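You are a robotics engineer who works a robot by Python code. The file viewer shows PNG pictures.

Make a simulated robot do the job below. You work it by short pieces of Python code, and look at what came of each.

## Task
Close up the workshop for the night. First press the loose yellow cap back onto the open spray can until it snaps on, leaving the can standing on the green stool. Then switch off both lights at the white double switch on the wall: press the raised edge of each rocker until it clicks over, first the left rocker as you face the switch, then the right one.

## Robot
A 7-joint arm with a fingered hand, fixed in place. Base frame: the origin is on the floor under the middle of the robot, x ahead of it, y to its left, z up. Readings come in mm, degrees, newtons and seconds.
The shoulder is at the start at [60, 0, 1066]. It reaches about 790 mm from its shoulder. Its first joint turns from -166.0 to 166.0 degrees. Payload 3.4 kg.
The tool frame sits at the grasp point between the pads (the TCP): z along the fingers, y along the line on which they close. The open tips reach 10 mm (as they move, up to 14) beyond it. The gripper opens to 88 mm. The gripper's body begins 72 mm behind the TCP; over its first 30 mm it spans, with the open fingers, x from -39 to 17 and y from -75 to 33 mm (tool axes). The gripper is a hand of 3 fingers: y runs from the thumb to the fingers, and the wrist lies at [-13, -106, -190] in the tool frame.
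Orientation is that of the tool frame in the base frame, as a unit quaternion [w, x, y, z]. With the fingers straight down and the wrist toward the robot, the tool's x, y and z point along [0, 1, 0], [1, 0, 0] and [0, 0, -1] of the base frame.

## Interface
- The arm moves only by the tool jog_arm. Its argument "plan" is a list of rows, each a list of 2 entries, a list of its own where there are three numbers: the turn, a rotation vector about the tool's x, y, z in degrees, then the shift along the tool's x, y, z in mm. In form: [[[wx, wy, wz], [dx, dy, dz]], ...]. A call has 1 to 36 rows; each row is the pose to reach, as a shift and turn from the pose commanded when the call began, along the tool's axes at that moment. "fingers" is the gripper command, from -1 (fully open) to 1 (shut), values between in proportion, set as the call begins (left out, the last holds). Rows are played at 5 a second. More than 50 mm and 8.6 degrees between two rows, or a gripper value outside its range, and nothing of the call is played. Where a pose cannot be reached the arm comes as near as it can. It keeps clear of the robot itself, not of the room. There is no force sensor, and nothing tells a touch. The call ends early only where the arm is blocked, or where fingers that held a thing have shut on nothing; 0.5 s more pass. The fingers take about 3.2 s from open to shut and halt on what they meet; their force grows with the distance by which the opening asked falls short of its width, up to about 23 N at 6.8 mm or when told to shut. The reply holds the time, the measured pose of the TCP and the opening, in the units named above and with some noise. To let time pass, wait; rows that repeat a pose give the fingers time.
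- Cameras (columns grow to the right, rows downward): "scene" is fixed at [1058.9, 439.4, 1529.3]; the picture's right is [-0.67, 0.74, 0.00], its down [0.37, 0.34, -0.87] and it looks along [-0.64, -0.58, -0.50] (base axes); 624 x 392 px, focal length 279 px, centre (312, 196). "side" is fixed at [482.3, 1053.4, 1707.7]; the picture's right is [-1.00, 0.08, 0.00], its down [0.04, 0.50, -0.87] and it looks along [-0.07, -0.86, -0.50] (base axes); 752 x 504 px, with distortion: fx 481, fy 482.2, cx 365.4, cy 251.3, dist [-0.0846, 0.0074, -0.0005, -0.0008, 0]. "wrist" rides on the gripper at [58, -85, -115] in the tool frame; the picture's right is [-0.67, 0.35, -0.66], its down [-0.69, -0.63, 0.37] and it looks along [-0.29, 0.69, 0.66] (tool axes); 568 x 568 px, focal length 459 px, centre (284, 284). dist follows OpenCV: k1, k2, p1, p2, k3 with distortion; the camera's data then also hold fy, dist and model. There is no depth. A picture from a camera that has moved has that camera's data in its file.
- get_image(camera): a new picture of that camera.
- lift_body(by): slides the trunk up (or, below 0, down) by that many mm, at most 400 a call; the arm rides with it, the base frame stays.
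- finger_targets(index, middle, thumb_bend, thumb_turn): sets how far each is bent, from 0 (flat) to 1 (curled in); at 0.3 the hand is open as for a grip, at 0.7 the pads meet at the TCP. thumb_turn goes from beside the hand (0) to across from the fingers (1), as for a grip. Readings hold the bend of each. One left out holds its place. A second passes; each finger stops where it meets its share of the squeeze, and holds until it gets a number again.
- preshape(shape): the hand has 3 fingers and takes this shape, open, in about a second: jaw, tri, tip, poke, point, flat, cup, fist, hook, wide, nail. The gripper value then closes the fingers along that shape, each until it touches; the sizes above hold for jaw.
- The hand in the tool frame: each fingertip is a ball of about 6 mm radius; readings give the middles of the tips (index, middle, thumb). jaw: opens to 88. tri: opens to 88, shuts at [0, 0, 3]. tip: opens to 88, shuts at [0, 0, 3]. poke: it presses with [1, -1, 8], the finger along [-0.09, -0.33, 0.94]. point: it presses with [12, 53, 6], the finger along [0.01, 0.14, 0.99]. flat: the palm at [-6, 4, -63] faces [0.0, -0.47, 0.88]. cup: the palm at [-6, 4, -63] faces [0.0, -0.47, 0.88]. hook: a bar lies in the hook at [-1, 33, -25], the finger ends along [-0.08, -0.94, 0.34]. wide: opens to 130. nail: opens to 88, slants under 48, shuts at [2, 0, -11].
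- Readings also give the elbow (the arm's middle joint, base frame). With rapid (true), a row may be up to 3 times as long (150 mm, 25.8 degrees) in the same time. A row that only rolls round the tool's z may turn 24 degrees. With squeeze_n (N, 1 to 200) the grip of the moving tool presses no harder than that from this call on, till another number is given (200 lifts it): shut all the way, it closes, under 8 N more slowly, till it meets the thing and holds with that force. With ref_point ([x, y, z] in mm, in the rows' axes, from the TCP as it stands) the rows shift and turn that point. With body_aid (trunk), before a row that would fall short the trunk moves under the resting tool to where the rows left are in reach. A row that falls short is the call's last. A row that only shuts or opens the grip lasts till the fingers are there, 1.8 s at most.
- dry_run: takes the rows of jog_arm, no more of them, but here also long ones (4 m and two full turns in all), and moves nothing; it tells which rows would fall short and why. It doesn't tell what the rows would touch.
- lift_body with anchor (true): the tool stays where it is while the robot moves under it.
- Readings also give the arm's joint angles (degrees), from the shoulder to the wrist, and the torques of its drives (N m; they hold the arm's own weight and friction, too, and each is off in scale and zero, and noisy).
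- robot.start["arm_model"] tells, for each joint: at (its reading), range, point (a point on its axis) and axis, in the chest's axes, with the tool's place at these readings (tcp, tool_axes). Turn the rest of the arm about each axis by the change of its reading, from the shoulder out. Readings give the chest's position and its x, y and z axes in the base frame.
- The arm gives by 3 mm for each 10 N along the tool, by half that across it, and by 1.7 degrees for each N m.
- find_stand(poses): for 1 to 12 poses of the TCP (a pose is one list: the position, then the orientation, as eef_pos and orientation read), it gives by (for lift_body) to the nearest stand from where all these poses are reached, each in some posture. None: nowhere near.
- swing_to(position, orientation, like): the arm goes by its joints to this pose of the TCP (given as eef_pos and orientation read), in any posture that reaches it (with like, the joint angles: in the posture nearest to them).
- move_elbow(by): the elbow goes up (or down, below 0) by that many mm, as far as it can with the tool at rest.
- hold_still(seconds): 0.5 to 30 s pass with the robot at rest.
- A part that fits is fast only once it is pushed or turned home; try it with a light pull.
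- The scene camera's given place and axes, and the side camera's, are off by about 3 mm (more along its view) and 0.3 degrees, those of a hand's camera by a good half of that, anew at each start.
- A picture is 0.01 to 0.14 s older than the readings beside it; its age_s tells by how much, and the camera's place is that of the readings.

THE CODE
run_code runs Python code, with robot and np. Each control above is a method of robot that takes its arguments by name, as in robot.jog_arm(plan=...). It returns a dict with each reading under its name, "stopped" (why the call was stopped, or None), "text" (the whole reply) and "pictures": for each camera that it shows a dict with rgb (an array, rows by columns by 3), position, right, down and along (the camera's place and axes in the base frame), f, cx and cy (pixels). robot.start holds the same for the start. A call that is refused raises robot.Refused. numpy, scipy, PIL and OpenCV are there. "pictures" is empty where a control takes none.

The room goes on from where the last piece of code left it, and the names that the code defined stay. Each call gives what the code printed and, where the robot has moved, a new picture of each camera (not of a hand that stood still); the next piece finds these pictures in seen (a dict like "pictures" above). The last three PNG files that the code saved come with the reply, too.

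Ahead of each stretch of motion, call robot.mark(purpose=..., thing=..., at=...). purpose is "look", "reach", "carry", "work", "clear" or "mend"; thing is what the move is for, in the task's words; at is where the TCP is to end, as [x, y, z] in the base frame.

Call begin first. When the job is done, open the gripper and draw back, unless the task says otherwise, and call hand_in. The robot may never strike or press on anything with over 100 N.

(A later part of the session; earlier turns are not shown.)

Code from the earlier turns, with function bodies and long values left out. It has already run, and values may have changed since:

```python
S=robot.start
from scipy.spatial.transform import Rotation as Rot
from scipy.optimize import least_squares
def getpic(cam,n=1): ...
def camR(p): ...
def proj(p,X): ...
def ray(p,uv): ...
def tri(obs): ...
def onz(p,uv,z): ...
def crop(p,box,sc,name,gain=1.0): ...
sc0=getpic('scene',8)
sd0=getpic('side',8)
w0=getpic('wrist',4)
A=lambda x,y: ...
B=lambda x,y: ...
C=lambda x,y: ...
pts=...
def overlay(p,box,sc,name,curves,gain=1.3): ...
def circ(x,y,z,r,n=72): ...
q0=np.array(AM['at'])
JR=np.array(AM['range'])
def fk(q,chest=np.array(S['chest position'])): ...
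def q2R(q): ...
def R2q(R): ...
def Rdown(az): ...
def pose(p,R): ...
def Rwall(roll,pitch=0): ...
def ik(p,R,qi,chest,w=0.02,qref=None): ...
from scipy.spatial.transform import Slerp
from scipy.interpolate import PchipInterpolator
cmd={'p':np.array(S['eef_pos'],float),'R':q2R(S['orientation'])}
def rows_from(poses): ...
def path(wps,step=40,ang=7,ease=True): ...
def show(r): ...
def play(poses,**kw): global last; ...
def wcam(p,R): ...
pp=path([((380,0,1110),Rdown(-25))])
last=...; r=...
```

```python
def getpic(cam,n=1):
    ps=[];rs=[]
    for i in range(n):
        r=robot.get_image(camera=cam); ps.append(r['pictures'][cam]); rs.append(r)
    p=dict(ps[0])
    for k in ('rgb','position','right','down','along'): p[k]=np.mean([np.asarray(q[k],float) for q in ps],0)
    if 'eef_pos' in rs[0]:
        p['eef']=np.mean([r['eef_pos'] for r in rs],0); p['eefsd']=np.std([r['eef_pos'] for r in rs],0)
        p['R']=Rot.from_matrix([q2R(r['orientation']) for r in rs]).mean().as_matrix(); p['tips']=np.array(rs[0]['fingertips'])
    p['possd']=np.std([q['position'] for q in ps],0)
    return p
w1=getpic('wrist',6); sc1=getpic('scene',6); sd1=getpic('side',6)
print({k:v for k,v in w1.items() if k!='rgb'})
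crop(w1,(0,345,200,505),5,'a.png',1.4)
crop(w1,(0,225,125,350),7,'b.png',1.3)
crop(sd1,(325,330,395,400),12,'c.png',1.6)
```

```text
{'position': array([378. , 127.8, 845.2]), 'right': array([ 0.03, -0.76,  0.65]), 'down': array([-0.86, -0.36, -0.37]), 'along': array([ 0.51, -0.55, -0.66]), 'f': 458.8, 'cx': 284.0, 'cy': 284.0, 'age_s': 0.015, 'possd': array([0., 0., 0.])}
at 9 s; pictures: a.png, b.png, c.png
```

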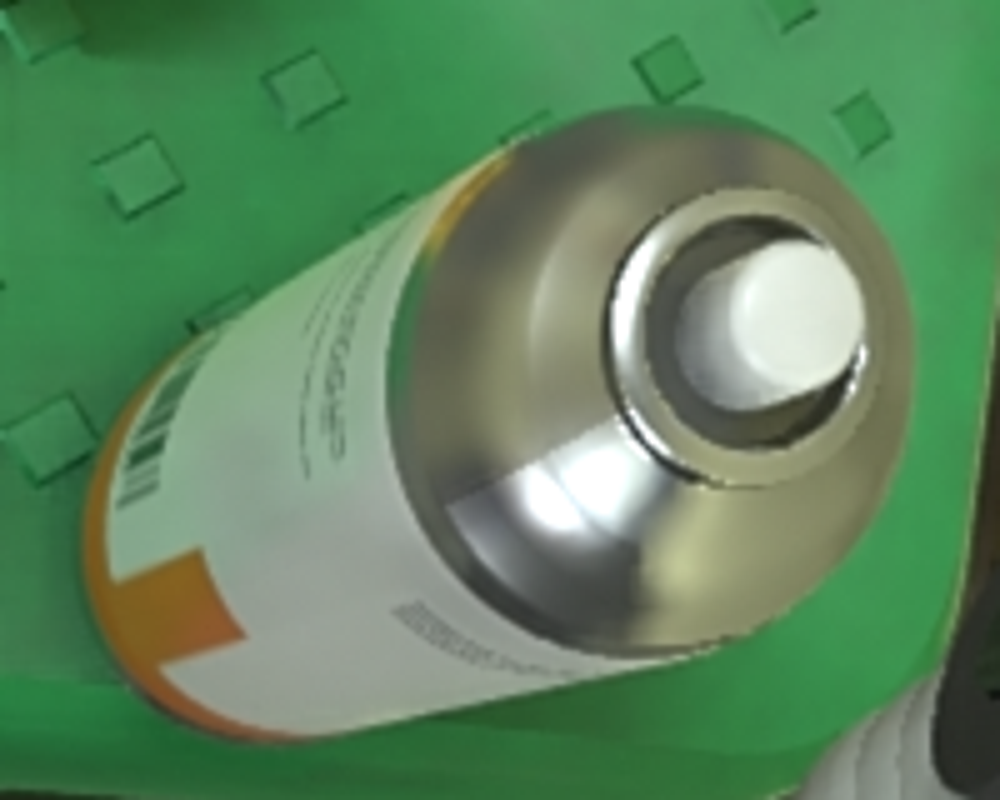

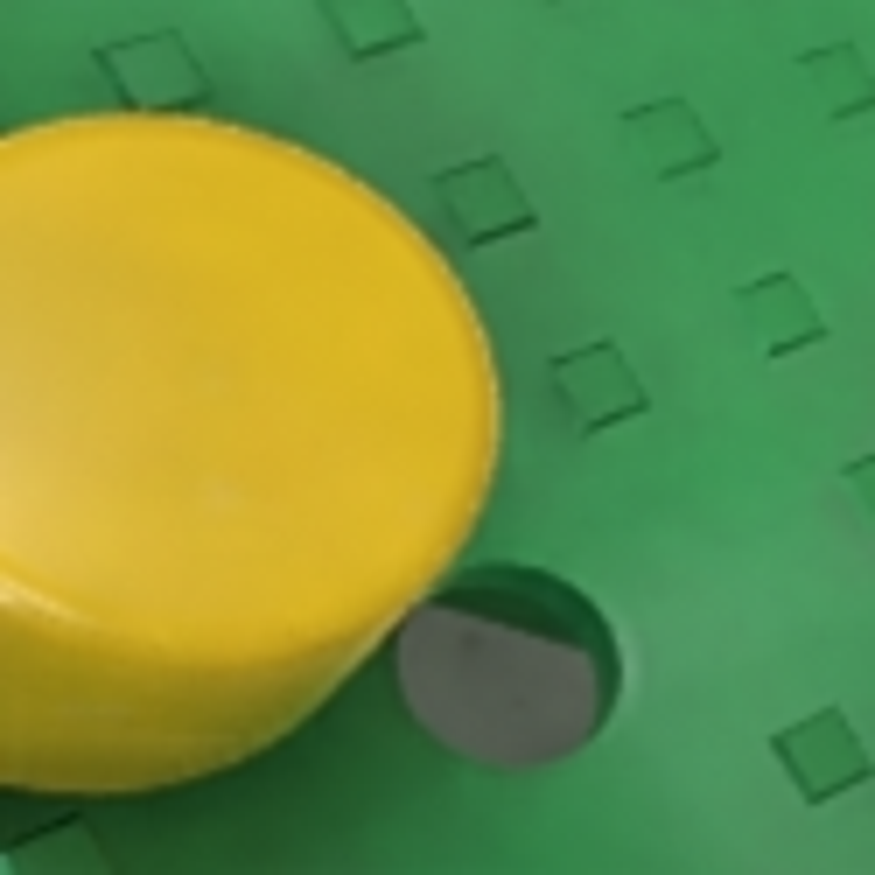

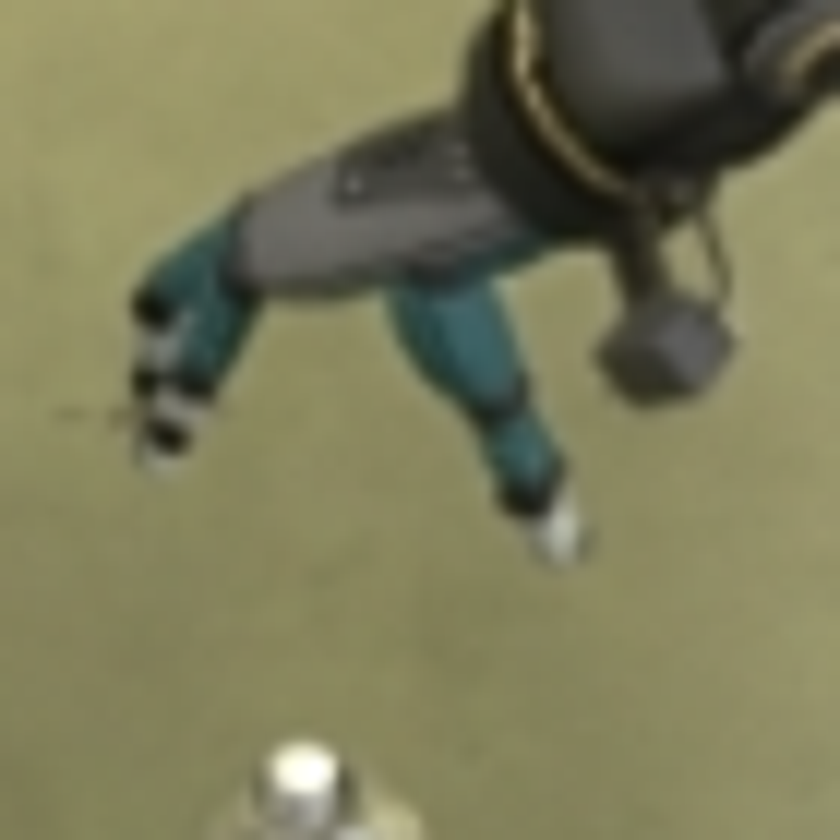

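```python
def px(box,sc,pts): return np.array(pts,float)/sc+np.array(box[:2])
# observations: (picture, camera name, circle name, points)
OBS=[]
b=(0,345)
OBS+= [(w1,'wrist','sh',px(b,5,[(500,155),(440,215),(400,295),(386,390),(398,480),(440,560),(510,620),(590,654),(670,657),(770,622),(850,545),(900,445),(914,350),(895,250),(845,178),(770,125),(670,104),(580,118)])),
(w1,'wrist','bot',px(b,5,[(150,380),(105,440),(84,520),(92,600),(130,675),(190,722),(270,742)])),
(w1,'wrist','noz',px(b,5,[(797,238),(745,270),(730,320),(750,372),(800,392),(848,362),(865,312),(845,260)])),
(w1,'wrist','cup',px(b,5,[(740,188),(670,210),(622,270),(610,340),(630,410),(680,468),(750,487),(820,462),(870,400),(878,300),(815,210)]))]
b=(0,225)
OBS+= [(w1,'wrist','ctop',px(b,7,[(10,133),(130,110),(240,124),(350,172),(440,250),(490,350),(500,430),(480,520),(445,572)])),
(w1,'wrist','cbot',px(b,7,[(10,787),(100,795),(190,783),(270,743)])),
(w1,'wrist','hole',px(b,7,[(500,563),(570,580),(615,640),(615,710),(570,758),(510,770),(440,745),(400,680)]))]
b=(305,290)
OBS+= [(sc0,'scene','ctop',px(b,12,[(370,645),(300,672),(270,735),(440,672),(475,740),(375,842),(300,810),(445,812)])),
(sc0,'scene','cbot',px(b,12,[(370,930),(305,900),(435,905),(468,850)])),
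(sc0,'scene','bot',px(b,12,[(400,555),(345,530),(460,537)])),
(sc0,'scene','sh',px(b,12,[(415,315),(355,295),(475,298),(510,230),(318,225)])),
(sc0,'scene','nozc',px(b,12,[(418,163)])),
(sc0,'scene','hole',px(b,12,[(207,730),(245,690),(245,768)]))]
b=(295,385)
OBS+= [(sd0,'side','ctop',px(b,12,[(275,555),(185,585),(145,660),(365,580),(405,655),(272,762),(180,735),(370,725)])),
(sd0,'side','cbot',px(b,12,[(280,878),(195,848),(365,848)])),
(sd0,'side','bot',px(b,12,[(672,622),(590,595),(755,590)])),
(sd0,'side','sh',px(b,12,[(668,298),(580,270),(755,270),(540,205),(790,200)])),
(sd0,'side','nozc',px(b,12,[(664,108)]))]
names=['canx','cany','r','zs','zsh','znoz','rnoz','zcup','rcup','capx','capy','rc','zc','hx','hy','hr']
g0=dict(canx=445,cany=25,r=31,zs=465,zsh=590,znoz=624,rnoz=7,zcup=610,rcup=15,capx=549,capy=93,rc=32,zc=509,hx=540,hy=40,hr=12)
def adj(p,d):
    R=camR(p); R2=Rot.from_rotvec(np.radians(d[3:])).as_matrix()@R
    q=dict(p); q['position']=np.array(p['position'])+R.T@d[:3]; q['right'],q['down'],q['along']=R2; return q
def circs(g):
    return dict(sh=(g['canx'],g['cany'],g['zsh'],g['r']),bot=(g['canx'],g['cany'],g['zs'],g['r']),noz=(g['canx'],g['cany'],g['znoz'],g['rnoz']),
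      cup=(g['canx'],g['cany'],g['zcup'],g['rcup']),ctop=(g['capx'],g['capy'],g['zc'],g['rc']),cbot=(g['capx'],g['capy'],g['zs'],g['rc']),hole=(g['hx'],g['hy'],g['zs'],g['hr']))
def cdist(uv,pts):
    a=uv[:-1];d=uv[1:]-a;out=[]
    for q in pts:
        t=np.clip(((q-a)*d).sum(1)/(d*d).sum(1),0,1); e=q-(a+t[:,None]*d); n=np.hypot(*e.T); i=n.argmin()
        out.append(n[i]*np.sign(d[i,0]*e[i,1]-d[i,1]*e[i,0]))
    return np.array(out)
SIG={'wrist':np.array([1.2,1.2,1.8,.15,.15,.15]),'scene':np.array([2.5,2.5,4,.25,.25,.25]),'side':np.array([2.5,2.5,4,.25,.25,.25])}
PT={k:[(p,{id(sc0):'scene',id(sd0):'side',id(w0):'wrist'}[id(p)],uv) for p,uv in v] for k,v in pts.items()}
KNOWN=[]
def bundle():
    global G,D,XP
    pk=list(PT)
    def unpack(x):
        n=len(names); g=dict(zip(names,x[:n])); D={c:x[n+6*i:n+6*i+6] for i,c in enumerate(SIG)}
        return g,D,dict(zip(pk,x[n+18:].reshape(-1,3)))
    def f(x):
        g,D,XP=unpack(x); C=circs(g); res=[D[c]/SIG[c] for c in SIG]
        for p,c,nm,q in OBS:
            pp=adj(p,D[c]); s=0.6 if c=='wrist' else 0.4
            if nm=='nozc': res.append((proj(pp,[g['canx'],g['cany'],g['znoz']])[0]-q[0])/0.3)
            else: res.append(cdist(proj(pp,circ(*C[nm])),q)/s)
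        for k in pk:
            for p,c,uv in PT[k]: res.append((proj(adj(p,D[c]),XP[k])[0]-uv)/(1 if c=='wrist' else .5))
        for p,c,X,uv,s in KNOWN: res.append((proj(adj(p,D[c]),X)[0]-uv)/s)
        return np.concatenate(res)
    x0=np.concatenate([[g0[k] for k in names],np.zeros(18)]+[tri([(p,uv) for p,c,uv in PT[k]])[0] for k in pk])
    s=least_squares(f,x0); G,D,XP=unpack(s.x)
    sd=np.sqrt(np.diag(np.linalg.inv(s.jac.T@s.jac)))
    print('rms',np.sqrt(np.mean(s.fun**2)))
    print({k:(round(float(G[k]),1),round(float(sd[i]),1)) for i,k in enumerate(names)}); print(D); print(XP)
bundle()
C_=circs(G)
overlay(adj(w1,D['wrist']),(0,225,220,505),4,'a.png',[(circ(*v),'red') for v in C_.values()])
Rl=q2R(last['orientation']); tips=np.array(last['eef_pos'])+np.array(last['fingertips'])@Rl.T
def ball(p,c,r):
    d=c-p['position']; d/=np.linalg.norm(d); u=np.cross(d,[0,0.3,1]); u/=np.linalg.norm(u); v=np.cross(d,u); t=np.linspace(0,2*np.pi,41)[:,None]
    return c+r*(np.cos(t)*u+np.sin(t)*v)
overlay(w1,(140,220,380,568),3,'b.png',[(ball(w1,t,6),'red') for t in tips])
overlay(adj(sd1,D['side']),(325,330,395,400),12,'c.png',[(ball(sd1,t,6),'red') for t in tips])
```

```text
rms 0.6961430824046186
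{'canx': (446.0, 1.5), 'cany': (18.2, 1.8), 'r': (32.3, 0.3), 'zs': (448.1, 2.9), 'zsh': (575.9, 2.5), 'znoz': (608.6, 2.4), 'rnoz': (8.1, 0.1), 'zcup': (597.3, 2.4), 'rcup': (16.4, 0.2), 'capx': (550.0, 1.7), 'capy': (87.5, 1.6), 'rc': (32.2, 0.2), 'zc': (492.8, 2.5), 'hx': (549.7, 1.8), 'hy': (38.0, 1.8), 'hr': (13.6, 0.2)}
{'wrist': array([-0.07,  0.57,  0.61, -0.06,  0.25, -0.11]), 'scene': array([-1.69,  0.53, -5.31,  0.05,  0.29, -0.06]), 'side': array([-0.14, -0.42, -4.92,  0.19,  0.01, -0.04])}
{'TL': array([ 592.24, -356.55, 1333.3 ]), 'TR': array([ 508.6 , -357.42, 1334.  ]), 'BL': array([ 591.88, -356.06, 1250.79]), 'BR': array([ 508.09, -357.18, 1251.21]), 'rockTL': array([ 575.98, -345.15, 1319.18]), 'rockTR': array([ 525.66, -346.01, 1318.65]), 'rockBR': array([ 526.47, -352.73, 1264.3 ])}
at 9 s; pictures: a.png, b.png, c.png
```

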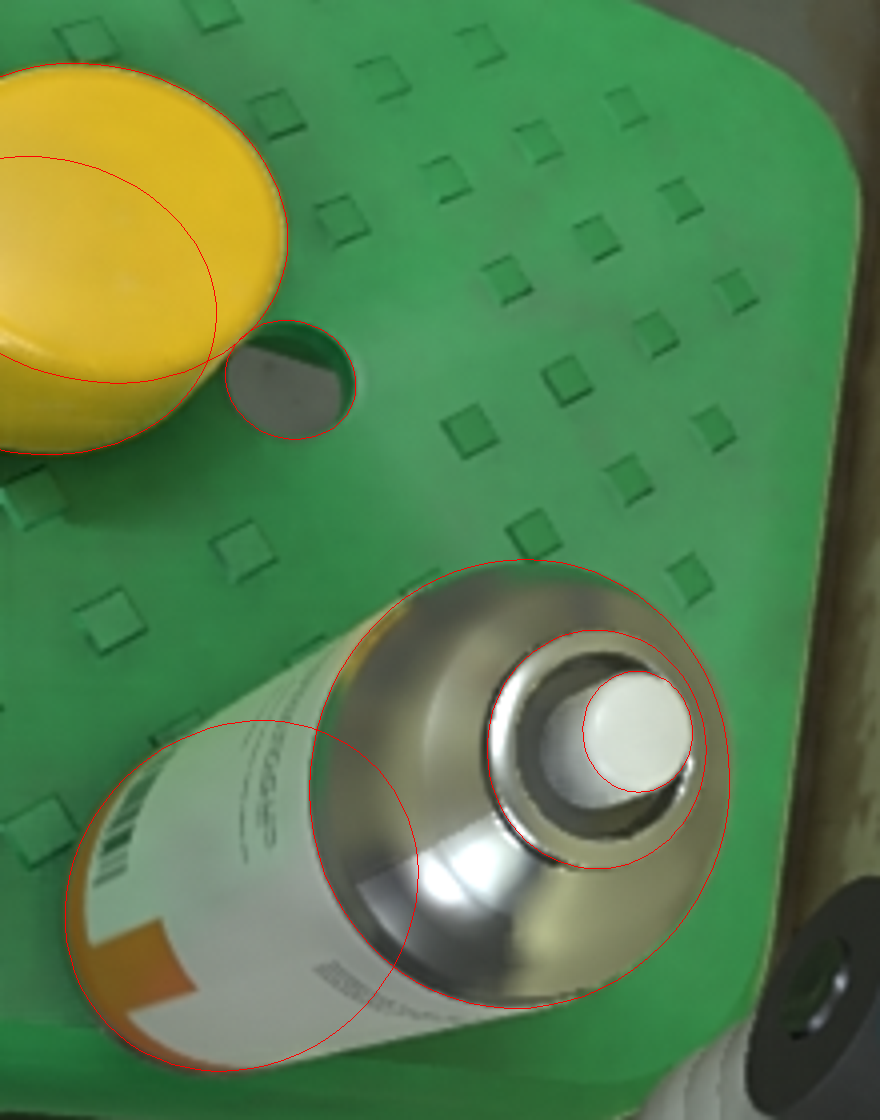

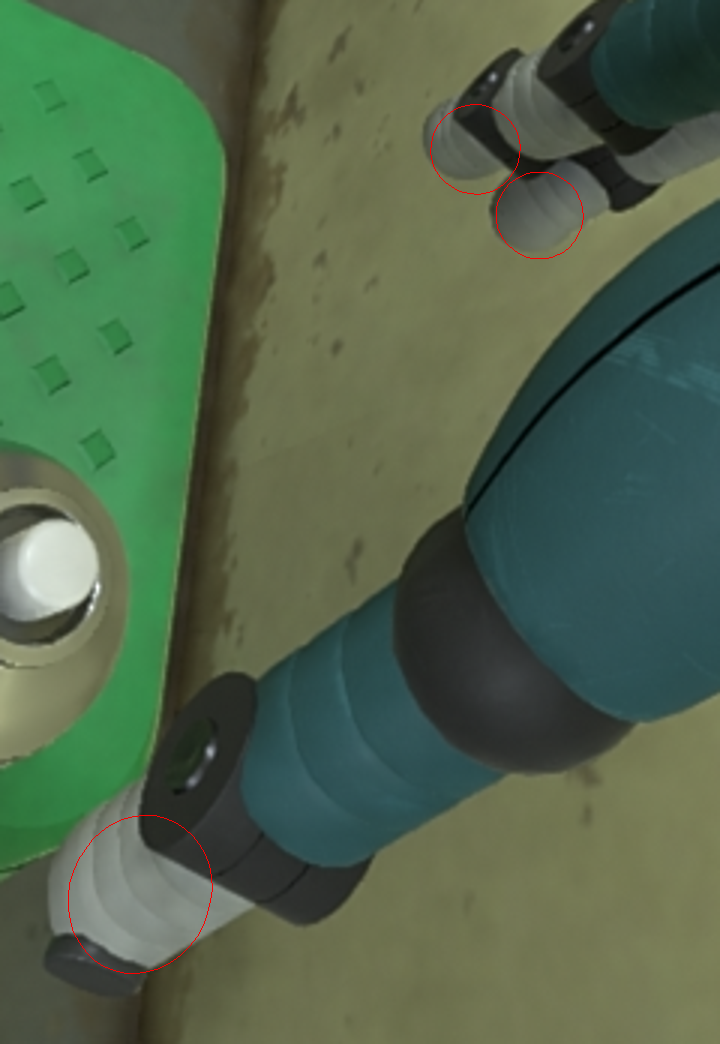

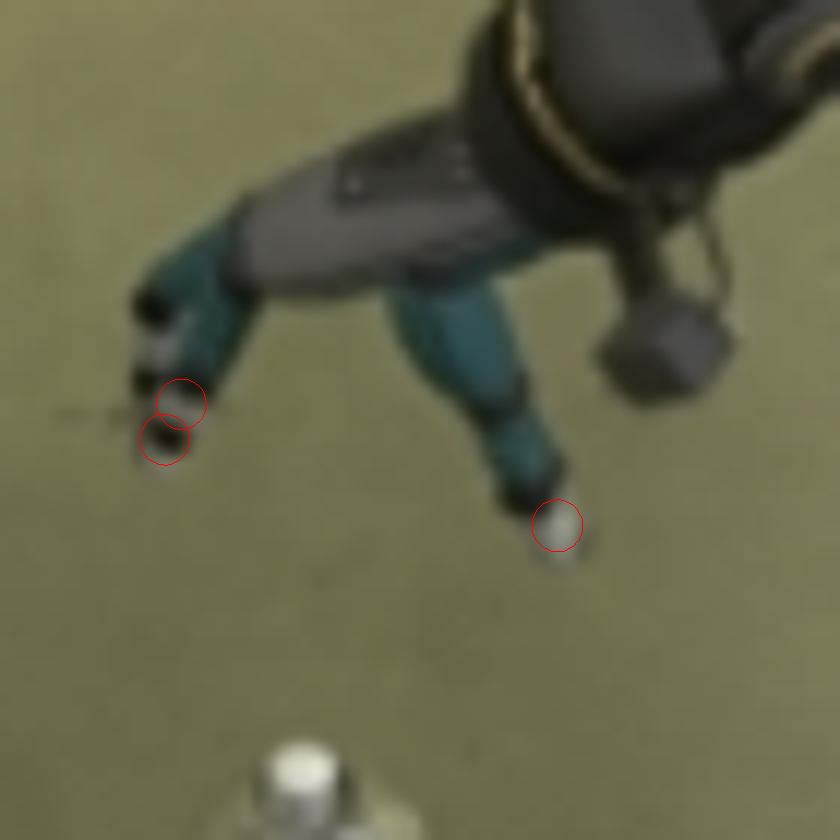

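```python
cmd['p']=np.array(last['eef_pos'],float)
RG=Rdown(-25)
robot.mark(purpose='reach',thing='yellow cap',at=[550,88,535])
r=play(path([((528,82,650),RG),((550,88,535),RG)],step=30))
w2=getpic('wrist',4); sc2=getpic('scene',4); sd2=getpic('side',4); r2=r
overlay(adj(w2,D['wrist']),(80,280,380,568),3.5,'a.png',[(circ(*v),'red') for k,v in C_.items() if k in('ctop','cbot','hole')])
```

```text
{'stopped': None, 'time_s': 11.8, 'eef_pos': [549.6, 90.0, 534.1], 'orientation': [0.0, 0.843, 0.538, 0.0], 'finger_gap': 87.8, 'fingertips': [[5.3, 48.8, 1.7], [-8.5, 50.2, 2.8], [0.5, -49.9, 1.1]], 'bend': [0.3, 0.3, 0.3, 0.97], 'joint angles': [4.8, 33.9, 26.4, 104.2, -74.9, 37.8, 98.9], 'joint torques': [-0.22, -9.75, 1.59, -3.93, -0.33, -0.02, 0.09], 'chest position': [0.9, -0.7, 716.7]}
at 12 s; pictures: scene, wrist, side, a.png
```

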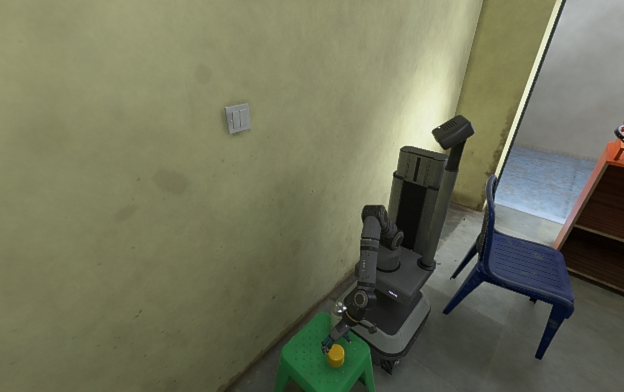

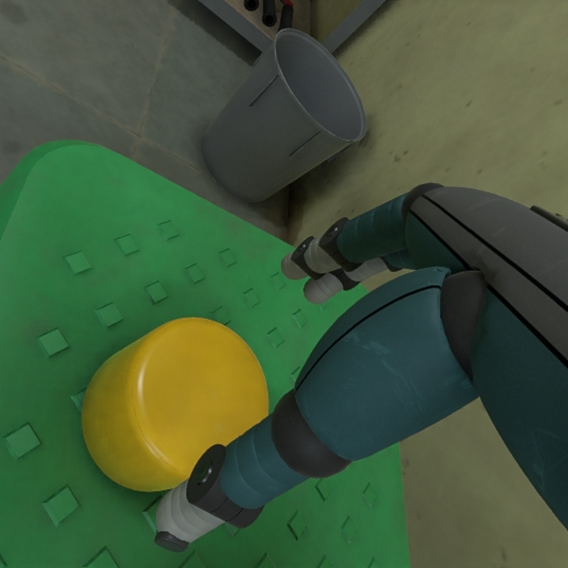

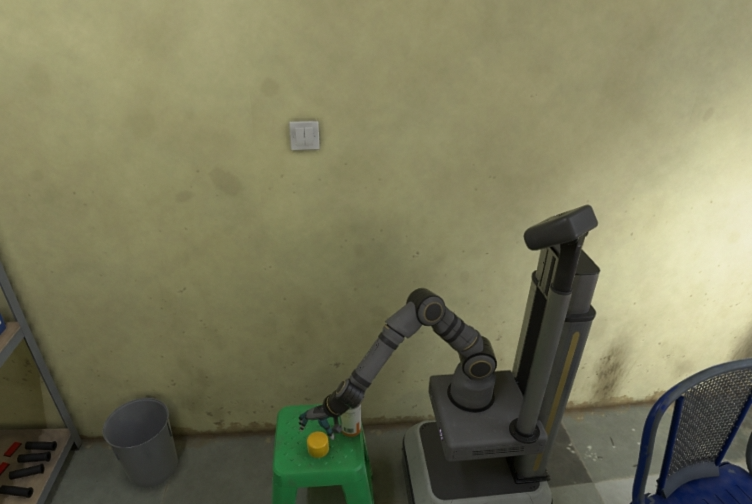

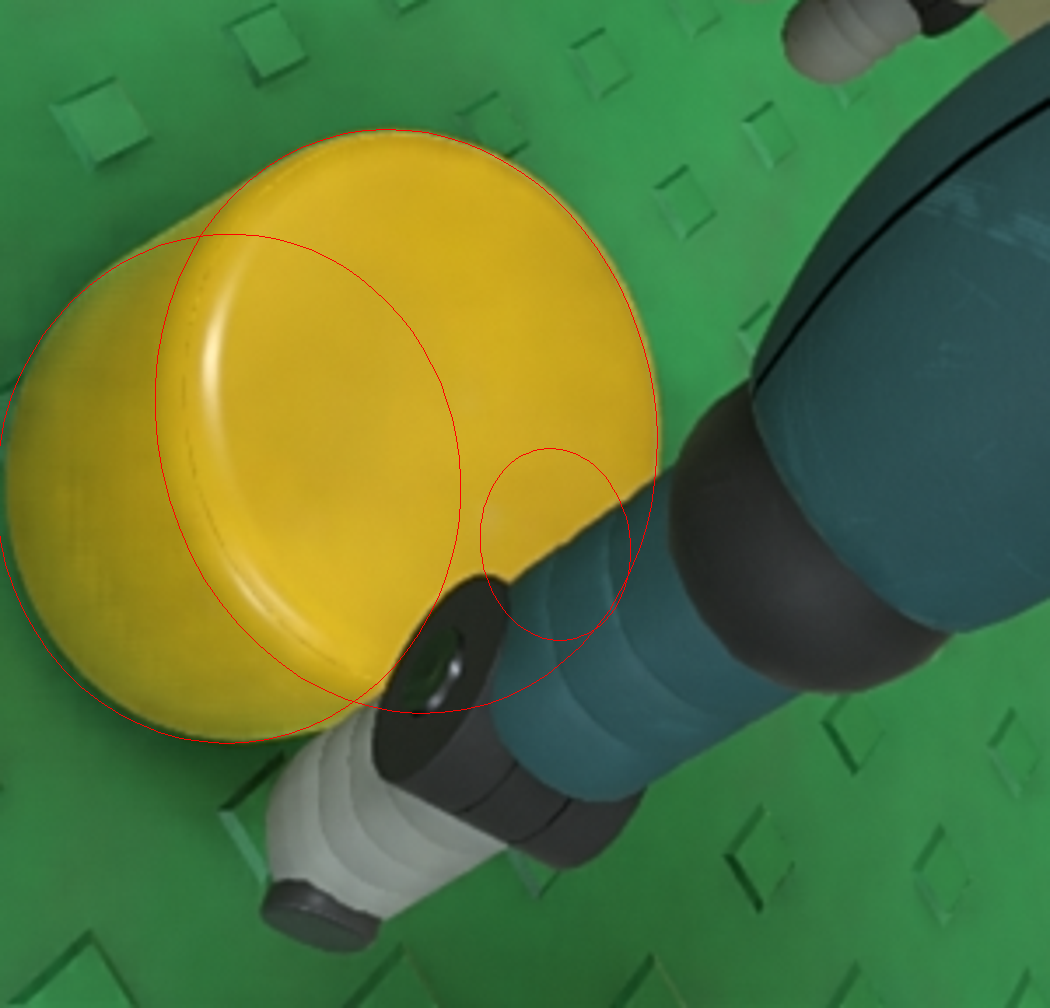

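```python
b=(80,280)
OBS+=[(w2,'wrist','ctop',px(b,3.5,[(300,150),(390,128),(480,148),(560,200),(625,290),(657,390),(660,450)])),
(w2,'wrist','cbot',px(b,3.5,[(100,280),(40,355),(8,460),(18,570),(65,665),(140,720),(230,741),(300,735)]))]
g0=dict(G); bundle()
pg=np.array([G['capx'],G['capy'],G['zc']-12])+RG[:,0]*0.7
off=np.array(last['eef_pos'])-cmd['p']; print('off',off,'cam-based tcp',w2['position']-RG@np.array([60.1,-85,-115.2]))
print(pg)
```

```text
rms 0.7119779076993417
{'canx': (445.9, 1.4), 'cany': (18.2, 1.5), 'r': (32.2, 0.1), 'zs': (450.1, 1.6), 'zsh': (577.0, 1.6), 'znoz': (609.5, 1.6), 'rnoz': (8.1, 0.1), 'zcup': (598.2, 1.6), 'rcup': (16.4, 0.1), 'capx': (550.0, 1.3), 'capy': (86.9, 1.5), 'rc': (32.2, 0.2), 'zc': (493.4, 1.5), 'hx': (549.3, 1.4), 'hy': (37.8, 1.6), 'hr': (13.6, 0.2)}
{'wrist': array([-0.03,  0.52,  0.55, -0.04,  0.15, -0.17]), 'scene': array([-1.86,  0.65, -5.59, -0.01,  0.27, -0.1 ]), 'side': array([-0.11, -0.2 , -4.94,  0.15, -0.01, -0.09])}
{'TL': array([ 591.55, -357.09, 1334.23]), 'TR': array([ 507.88, -357.8 , 1334.91]), 'BL': array([ 591.25, -356.59, 1251.78]), 'BR': array([ 507.45, -357.57, 1252.21]), 'rockTL': array([ 575.31, -345.67, 1320.12]), 'rockTR': array([ 524.97, -346.44, 1319.57]), 'rockBR': array([ 525.82, -353.15, 1265.28])}
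off [-0.4  2.  -0.9] cam-based tcp [547.94  87.81 534.5 ]
[550.31  87.57 481.37]
at 12 s; pictures: none, as the robot has not moved
```

```python
CAMT=np.array([58,-85,-115.])
cmd['p']=np.array([549.1,89.5,534.5])
robot.mark(purpose='reach',thing='yellow cap',at=[float(v) for v in pg])
r=play(path([(pg,RG)],step=14))
r=play([(pg,RG)],fingers=1)
w3=getpic('wrist',4); sc3=getpic('scene',4); sd3=getpic('side',4); r3=r
print(w3['position']-RG@CAMT)
C_=circs(G)
overlay(adj(w3,D['wrist']),(130,220,450,540),3.2,'a.png',[(circ(*v),'red') for k,v in C_.items() if k in('ctop','cbot')])
overlay(adj(sd3,D['side']),(290,390,370,470),12,'b.png',[(circ(*v),'red') for k,v in C_.items() if k in('ctop','cbot')])
```

```text
{'stopped': None, 'time_s': 13.7, 'eef_pos': [552.2, 85.9, 480.3], 'orientation': [0.0, 0.843, 0.538, 0.0], 'finger_gap': 87.8, 'fingertips': [[5.3, 48.8, 1.7], [-8.5, 50.2, 2.8], [0.5, -49.9, 1.1]], 'bend': [0.3, 0.3, 0.3, 0.97], 'joint angles': [0.7, 41.4, 21.0, 103.2, -85.0, 34.6, 109.8], 'joint torques': [0.16, -10.87, 1.76, -3.79, -0.24, 0.12, 0.06], 'chest position': [1.0, -0.7, 716.6]}
{'stopped': None, 'time_s': 15.7, 'eef_pos': [550.5, 86.7, 480.3], 'orientation': [0.0, 0.843, 0.538, 0.0], 'finger_gap': 57.0, 'fingertips': [[4.9, 35.4, 3.2], [-10.5, 37.0, 3.2], [-0.2, -33.2, 2.9]], 'bend': [0.43, 0.42, 0.47, 0.99], 'joint angles': [0.6, 41.3, 21.0, 103.3, -84.9, 34.7, 109.8], 'joint torques': [-0.2, -11.3, 1.9, -3.59, -0.17, 0.23, 0.11], 'chest position': [0.9, -0.7, 716.6]}
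[550.62  86.51 479.4 ]
at 16 s; pictures: scene, wrist, side, a.png, b.png
```

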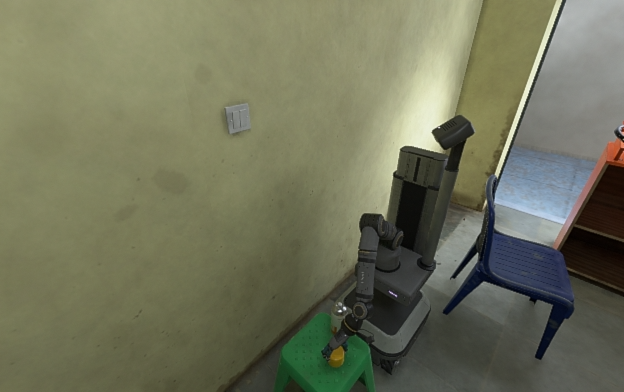

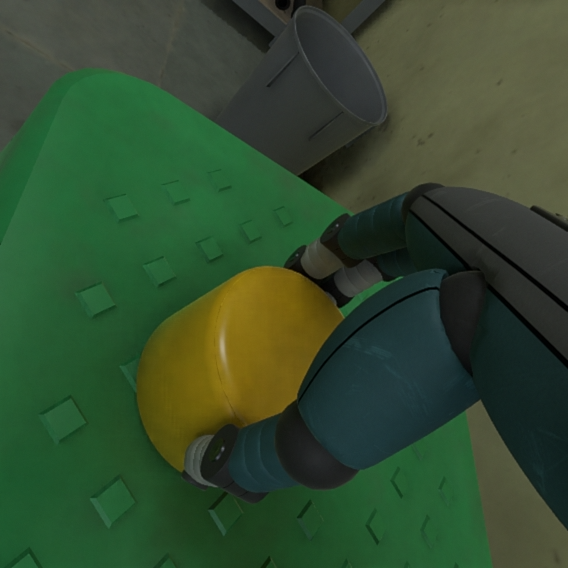

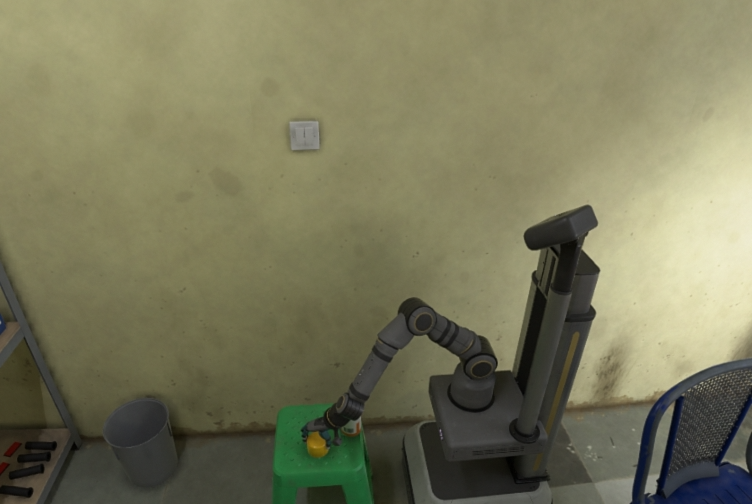

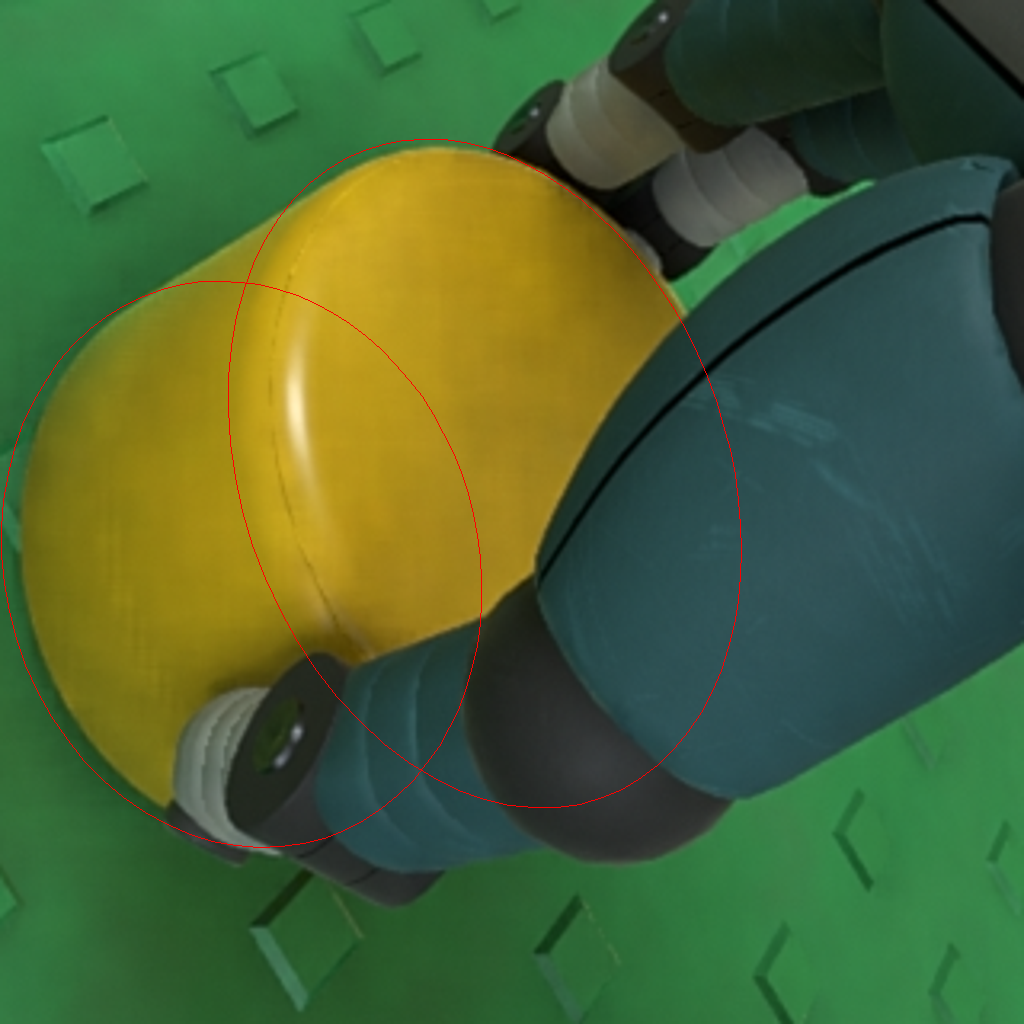

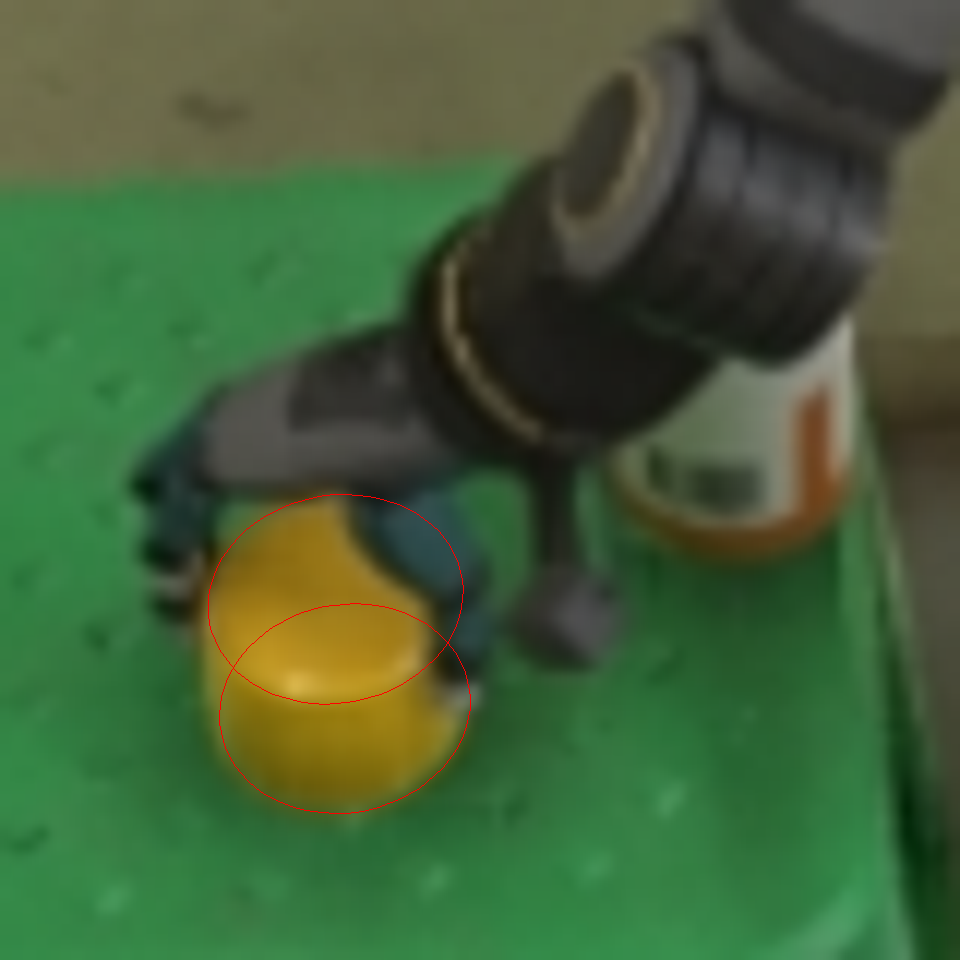

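```python
pc=np.array([G['canx'],G['cany'],662])-RG@np.array([-1.5,1.5,0])
robot.mark(purpose='carry',thing='yellow cap',at=[float(v) for v in pc])
pp=path([((550,87,560),RG),((533,76,640),RG),((490,48,668),RG),(pc,RG)],step=24)
print(np.array([p for p,_ in pp]))
r=play(pp)
w4=getpic('wrist',4); sc4=getpic('scene',6); sd4=getpic('side',6); r4=r
print(w4['position']-RG@CAMT)
overlay(adj(w4,D['wrist']),(60,230,400,568),3,'a.png',[(circ(*v),'red') for k,v in C_.items() if k in('sh','bot','noz','cup')])
overlay(adj(sd4,D['side']),(315,360,395,440),12,'b.png',[(circ(*v),'red') for k,v in C_.items() if k in('sh','bot')])
overlay(adj(sc4,D['scene']),(310,275,375,340),14,'c.png',[(circ(*v),'red') for k,v in C_.items() if k in('sh','bot')])
```

```text
[[550.31  87.57 488.45]
 [550.29  87.53 502.55]
 [550.22  87.4  523.57]
 [550.09  87.17 547.06]
 [549.57  86.65 570.7 ]
 [546.35  84.54 596.06]
 [540.68  80.93 620.16]
 [533.4   76.26 639.24]
 [520.21  67.62 654.56]
 [500.37  54.67 666.05]
 [481.05  42.34 667.94]
 [463.55  31.43 666.67]
 [451.4   23.96 664.07]
 [445.18  20.16 662.  ]]
{'stopped': None, 'time_s': 19.0, 'eef_pos': [444.9, 18.1, 661.5], 'orientation': [-0.001, 0.843, 0.538, 0.001], 'finger_gap': 56.7, 'fingertips': [[4.9, 35.4, 3.2], [-9.1, 37.4, 3.1], [-0.2, -33.2, 2.9]], 'bend': [0.43, 0.42, 0.47, 0.99], 'joint angles': [24.0, -8.2, 32.3, 126.9, -30.0, 31.9, 55.8], 'joint torques': [0.09, -3.64, -0.07, -5.39, -0.25, -0.17, 0.1], 'chest position': [0.6, -0.8, 716.2]}
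[446.12  18.71 661.8 ]
at 19 s; pictures: scene, wrist, side, a.png, b.png, c.png
```

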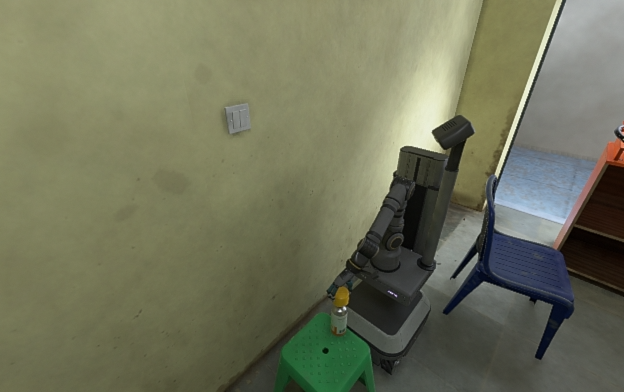

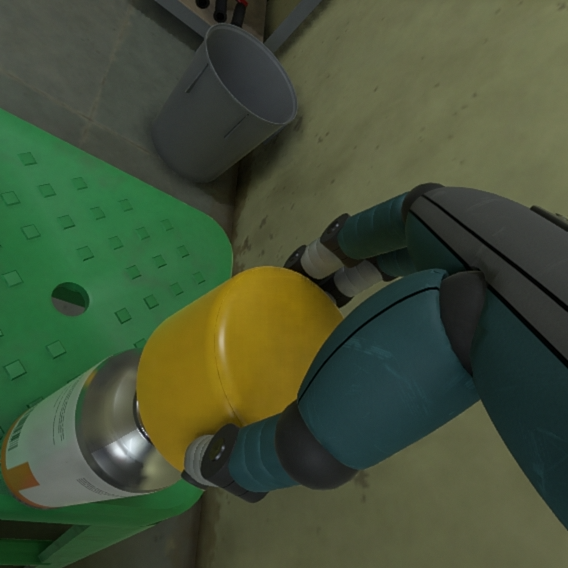

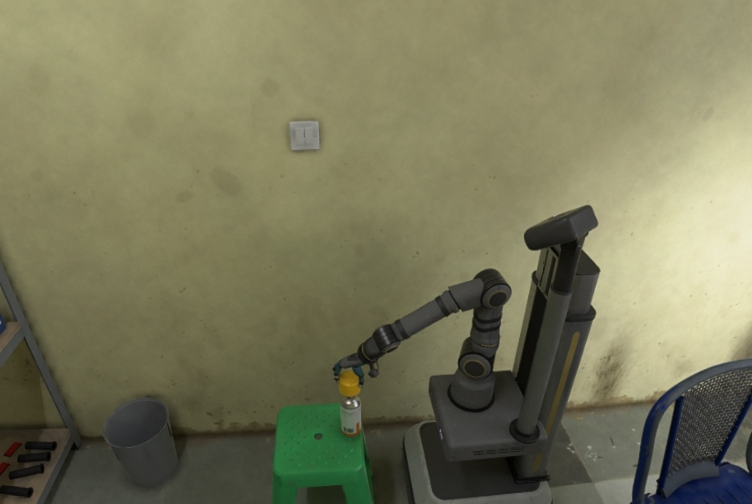

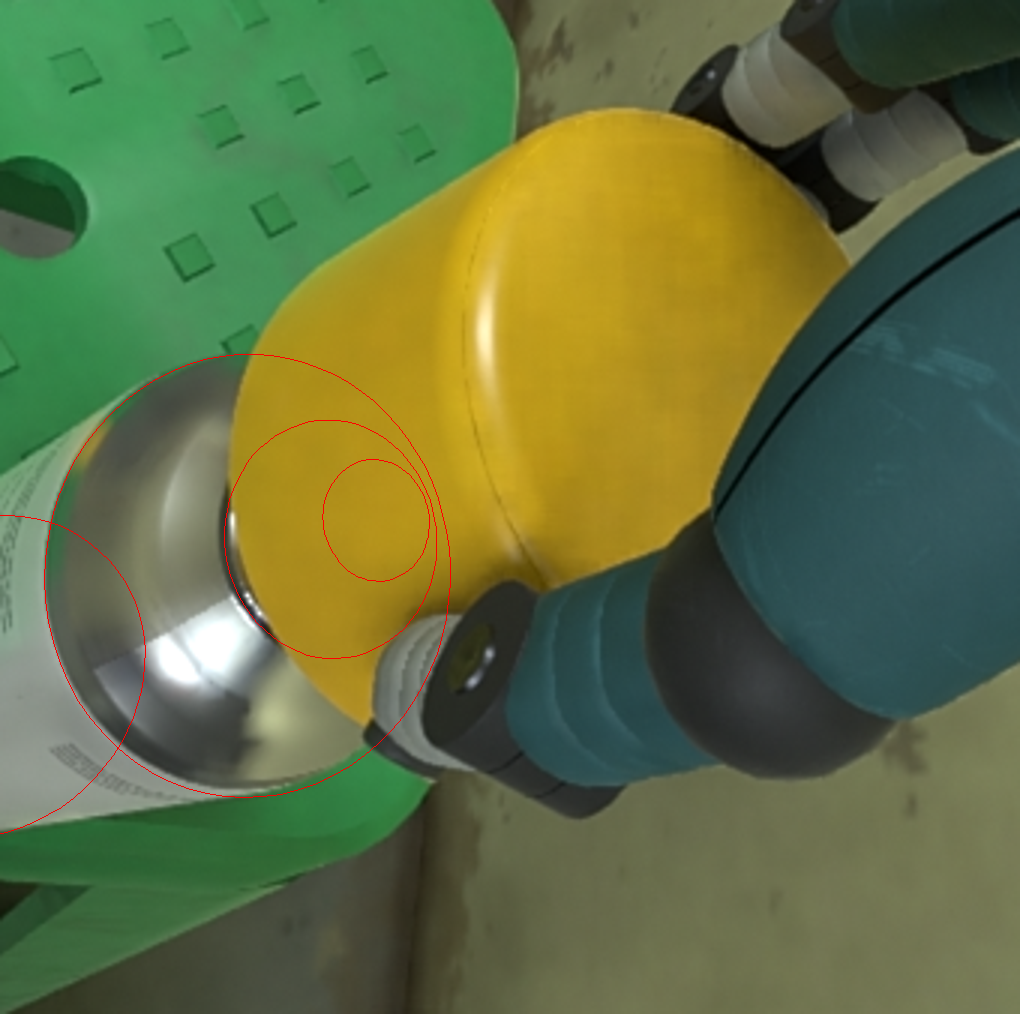

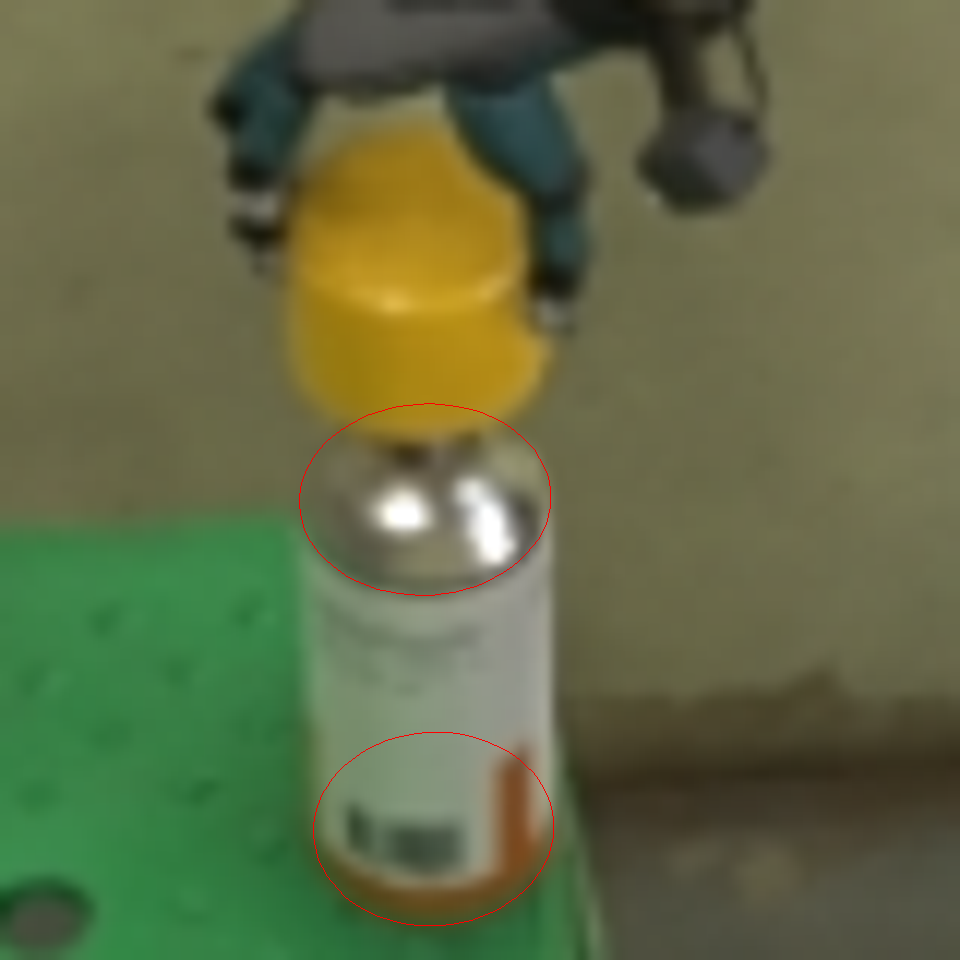

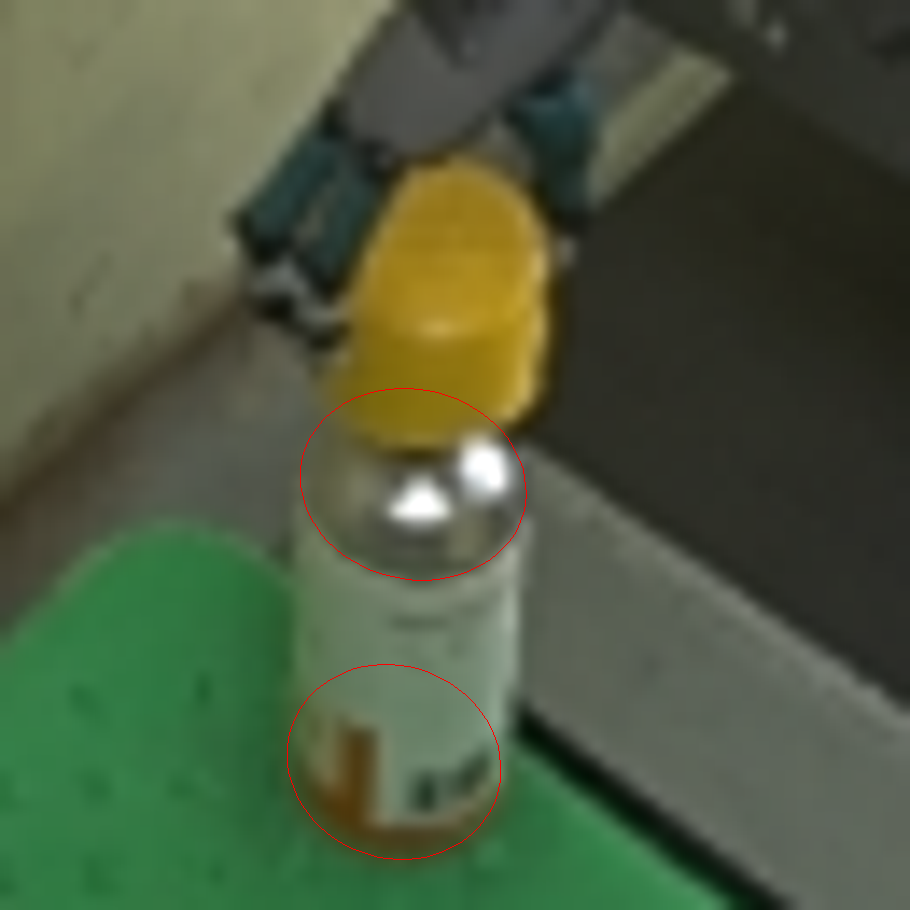

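```python
t3=w3['position']-RG@CAMT; t4=w4['position']-RG@CAMT
d=t4-t3+RG@np.array([-1,1.3,0])
cc=[(circ(G['capx']+d[0],G['capy']+d[1],z+d[2],G['rc']),'red') for z in (G['zs'],G['zc'])]
print(G['capx']+d[0],G['capy']+d[1],G['zs']+d[2])
overlay(adj(w4,D['wrist']),(120,240,380,500),4,'a.png',cc)
overlay(adj(sd4,D['side']),(325,360,375,410),18,'b.png',cc)
overlay(adj(sc4,D['scene']),(320,277,360,317),22,'c.png',cc)
print(r4['text'])
```

```text
446.26942721796496 17.68456218270167 632.4814949294878
time_s: 19.0
eef_pos: [444.9, 18.1, 661.5]
orientation: [-0.001, 0.843, 0.538, 0.001]
finger_gap: 56.7
shape: jaw
bend: [0.43, 0.42, 0.47, 0.99]
fingertips: [[4.9, 35.4, 3.2], [-9.1, 37.4, 3.1], [-0.2, -33.2, 2.9]]
joint angles: [24.0, -8.2, 32.3, 126.9, -30.0, 31.9, 55.8]
joint torques: [0.09, -3.64, -0.07, -5.39, -0.25, -0.17, 0.1]
elbow: [62.7, 18.5, 977.4]
joints allow a turn about the tool's z of: [130.0, -10.0]
trunk travel left (down, up): [-189.0, 401.0]
chest position: [0.6, -0.8, 716.2]
chest axes: [[1.0, 0.0, 0.0005], [0.0, 1.0, -0.0006], [-0.0005, 0.0006, 1.0]]
at 19 s; pictures: a.png, b.png, c.png
```

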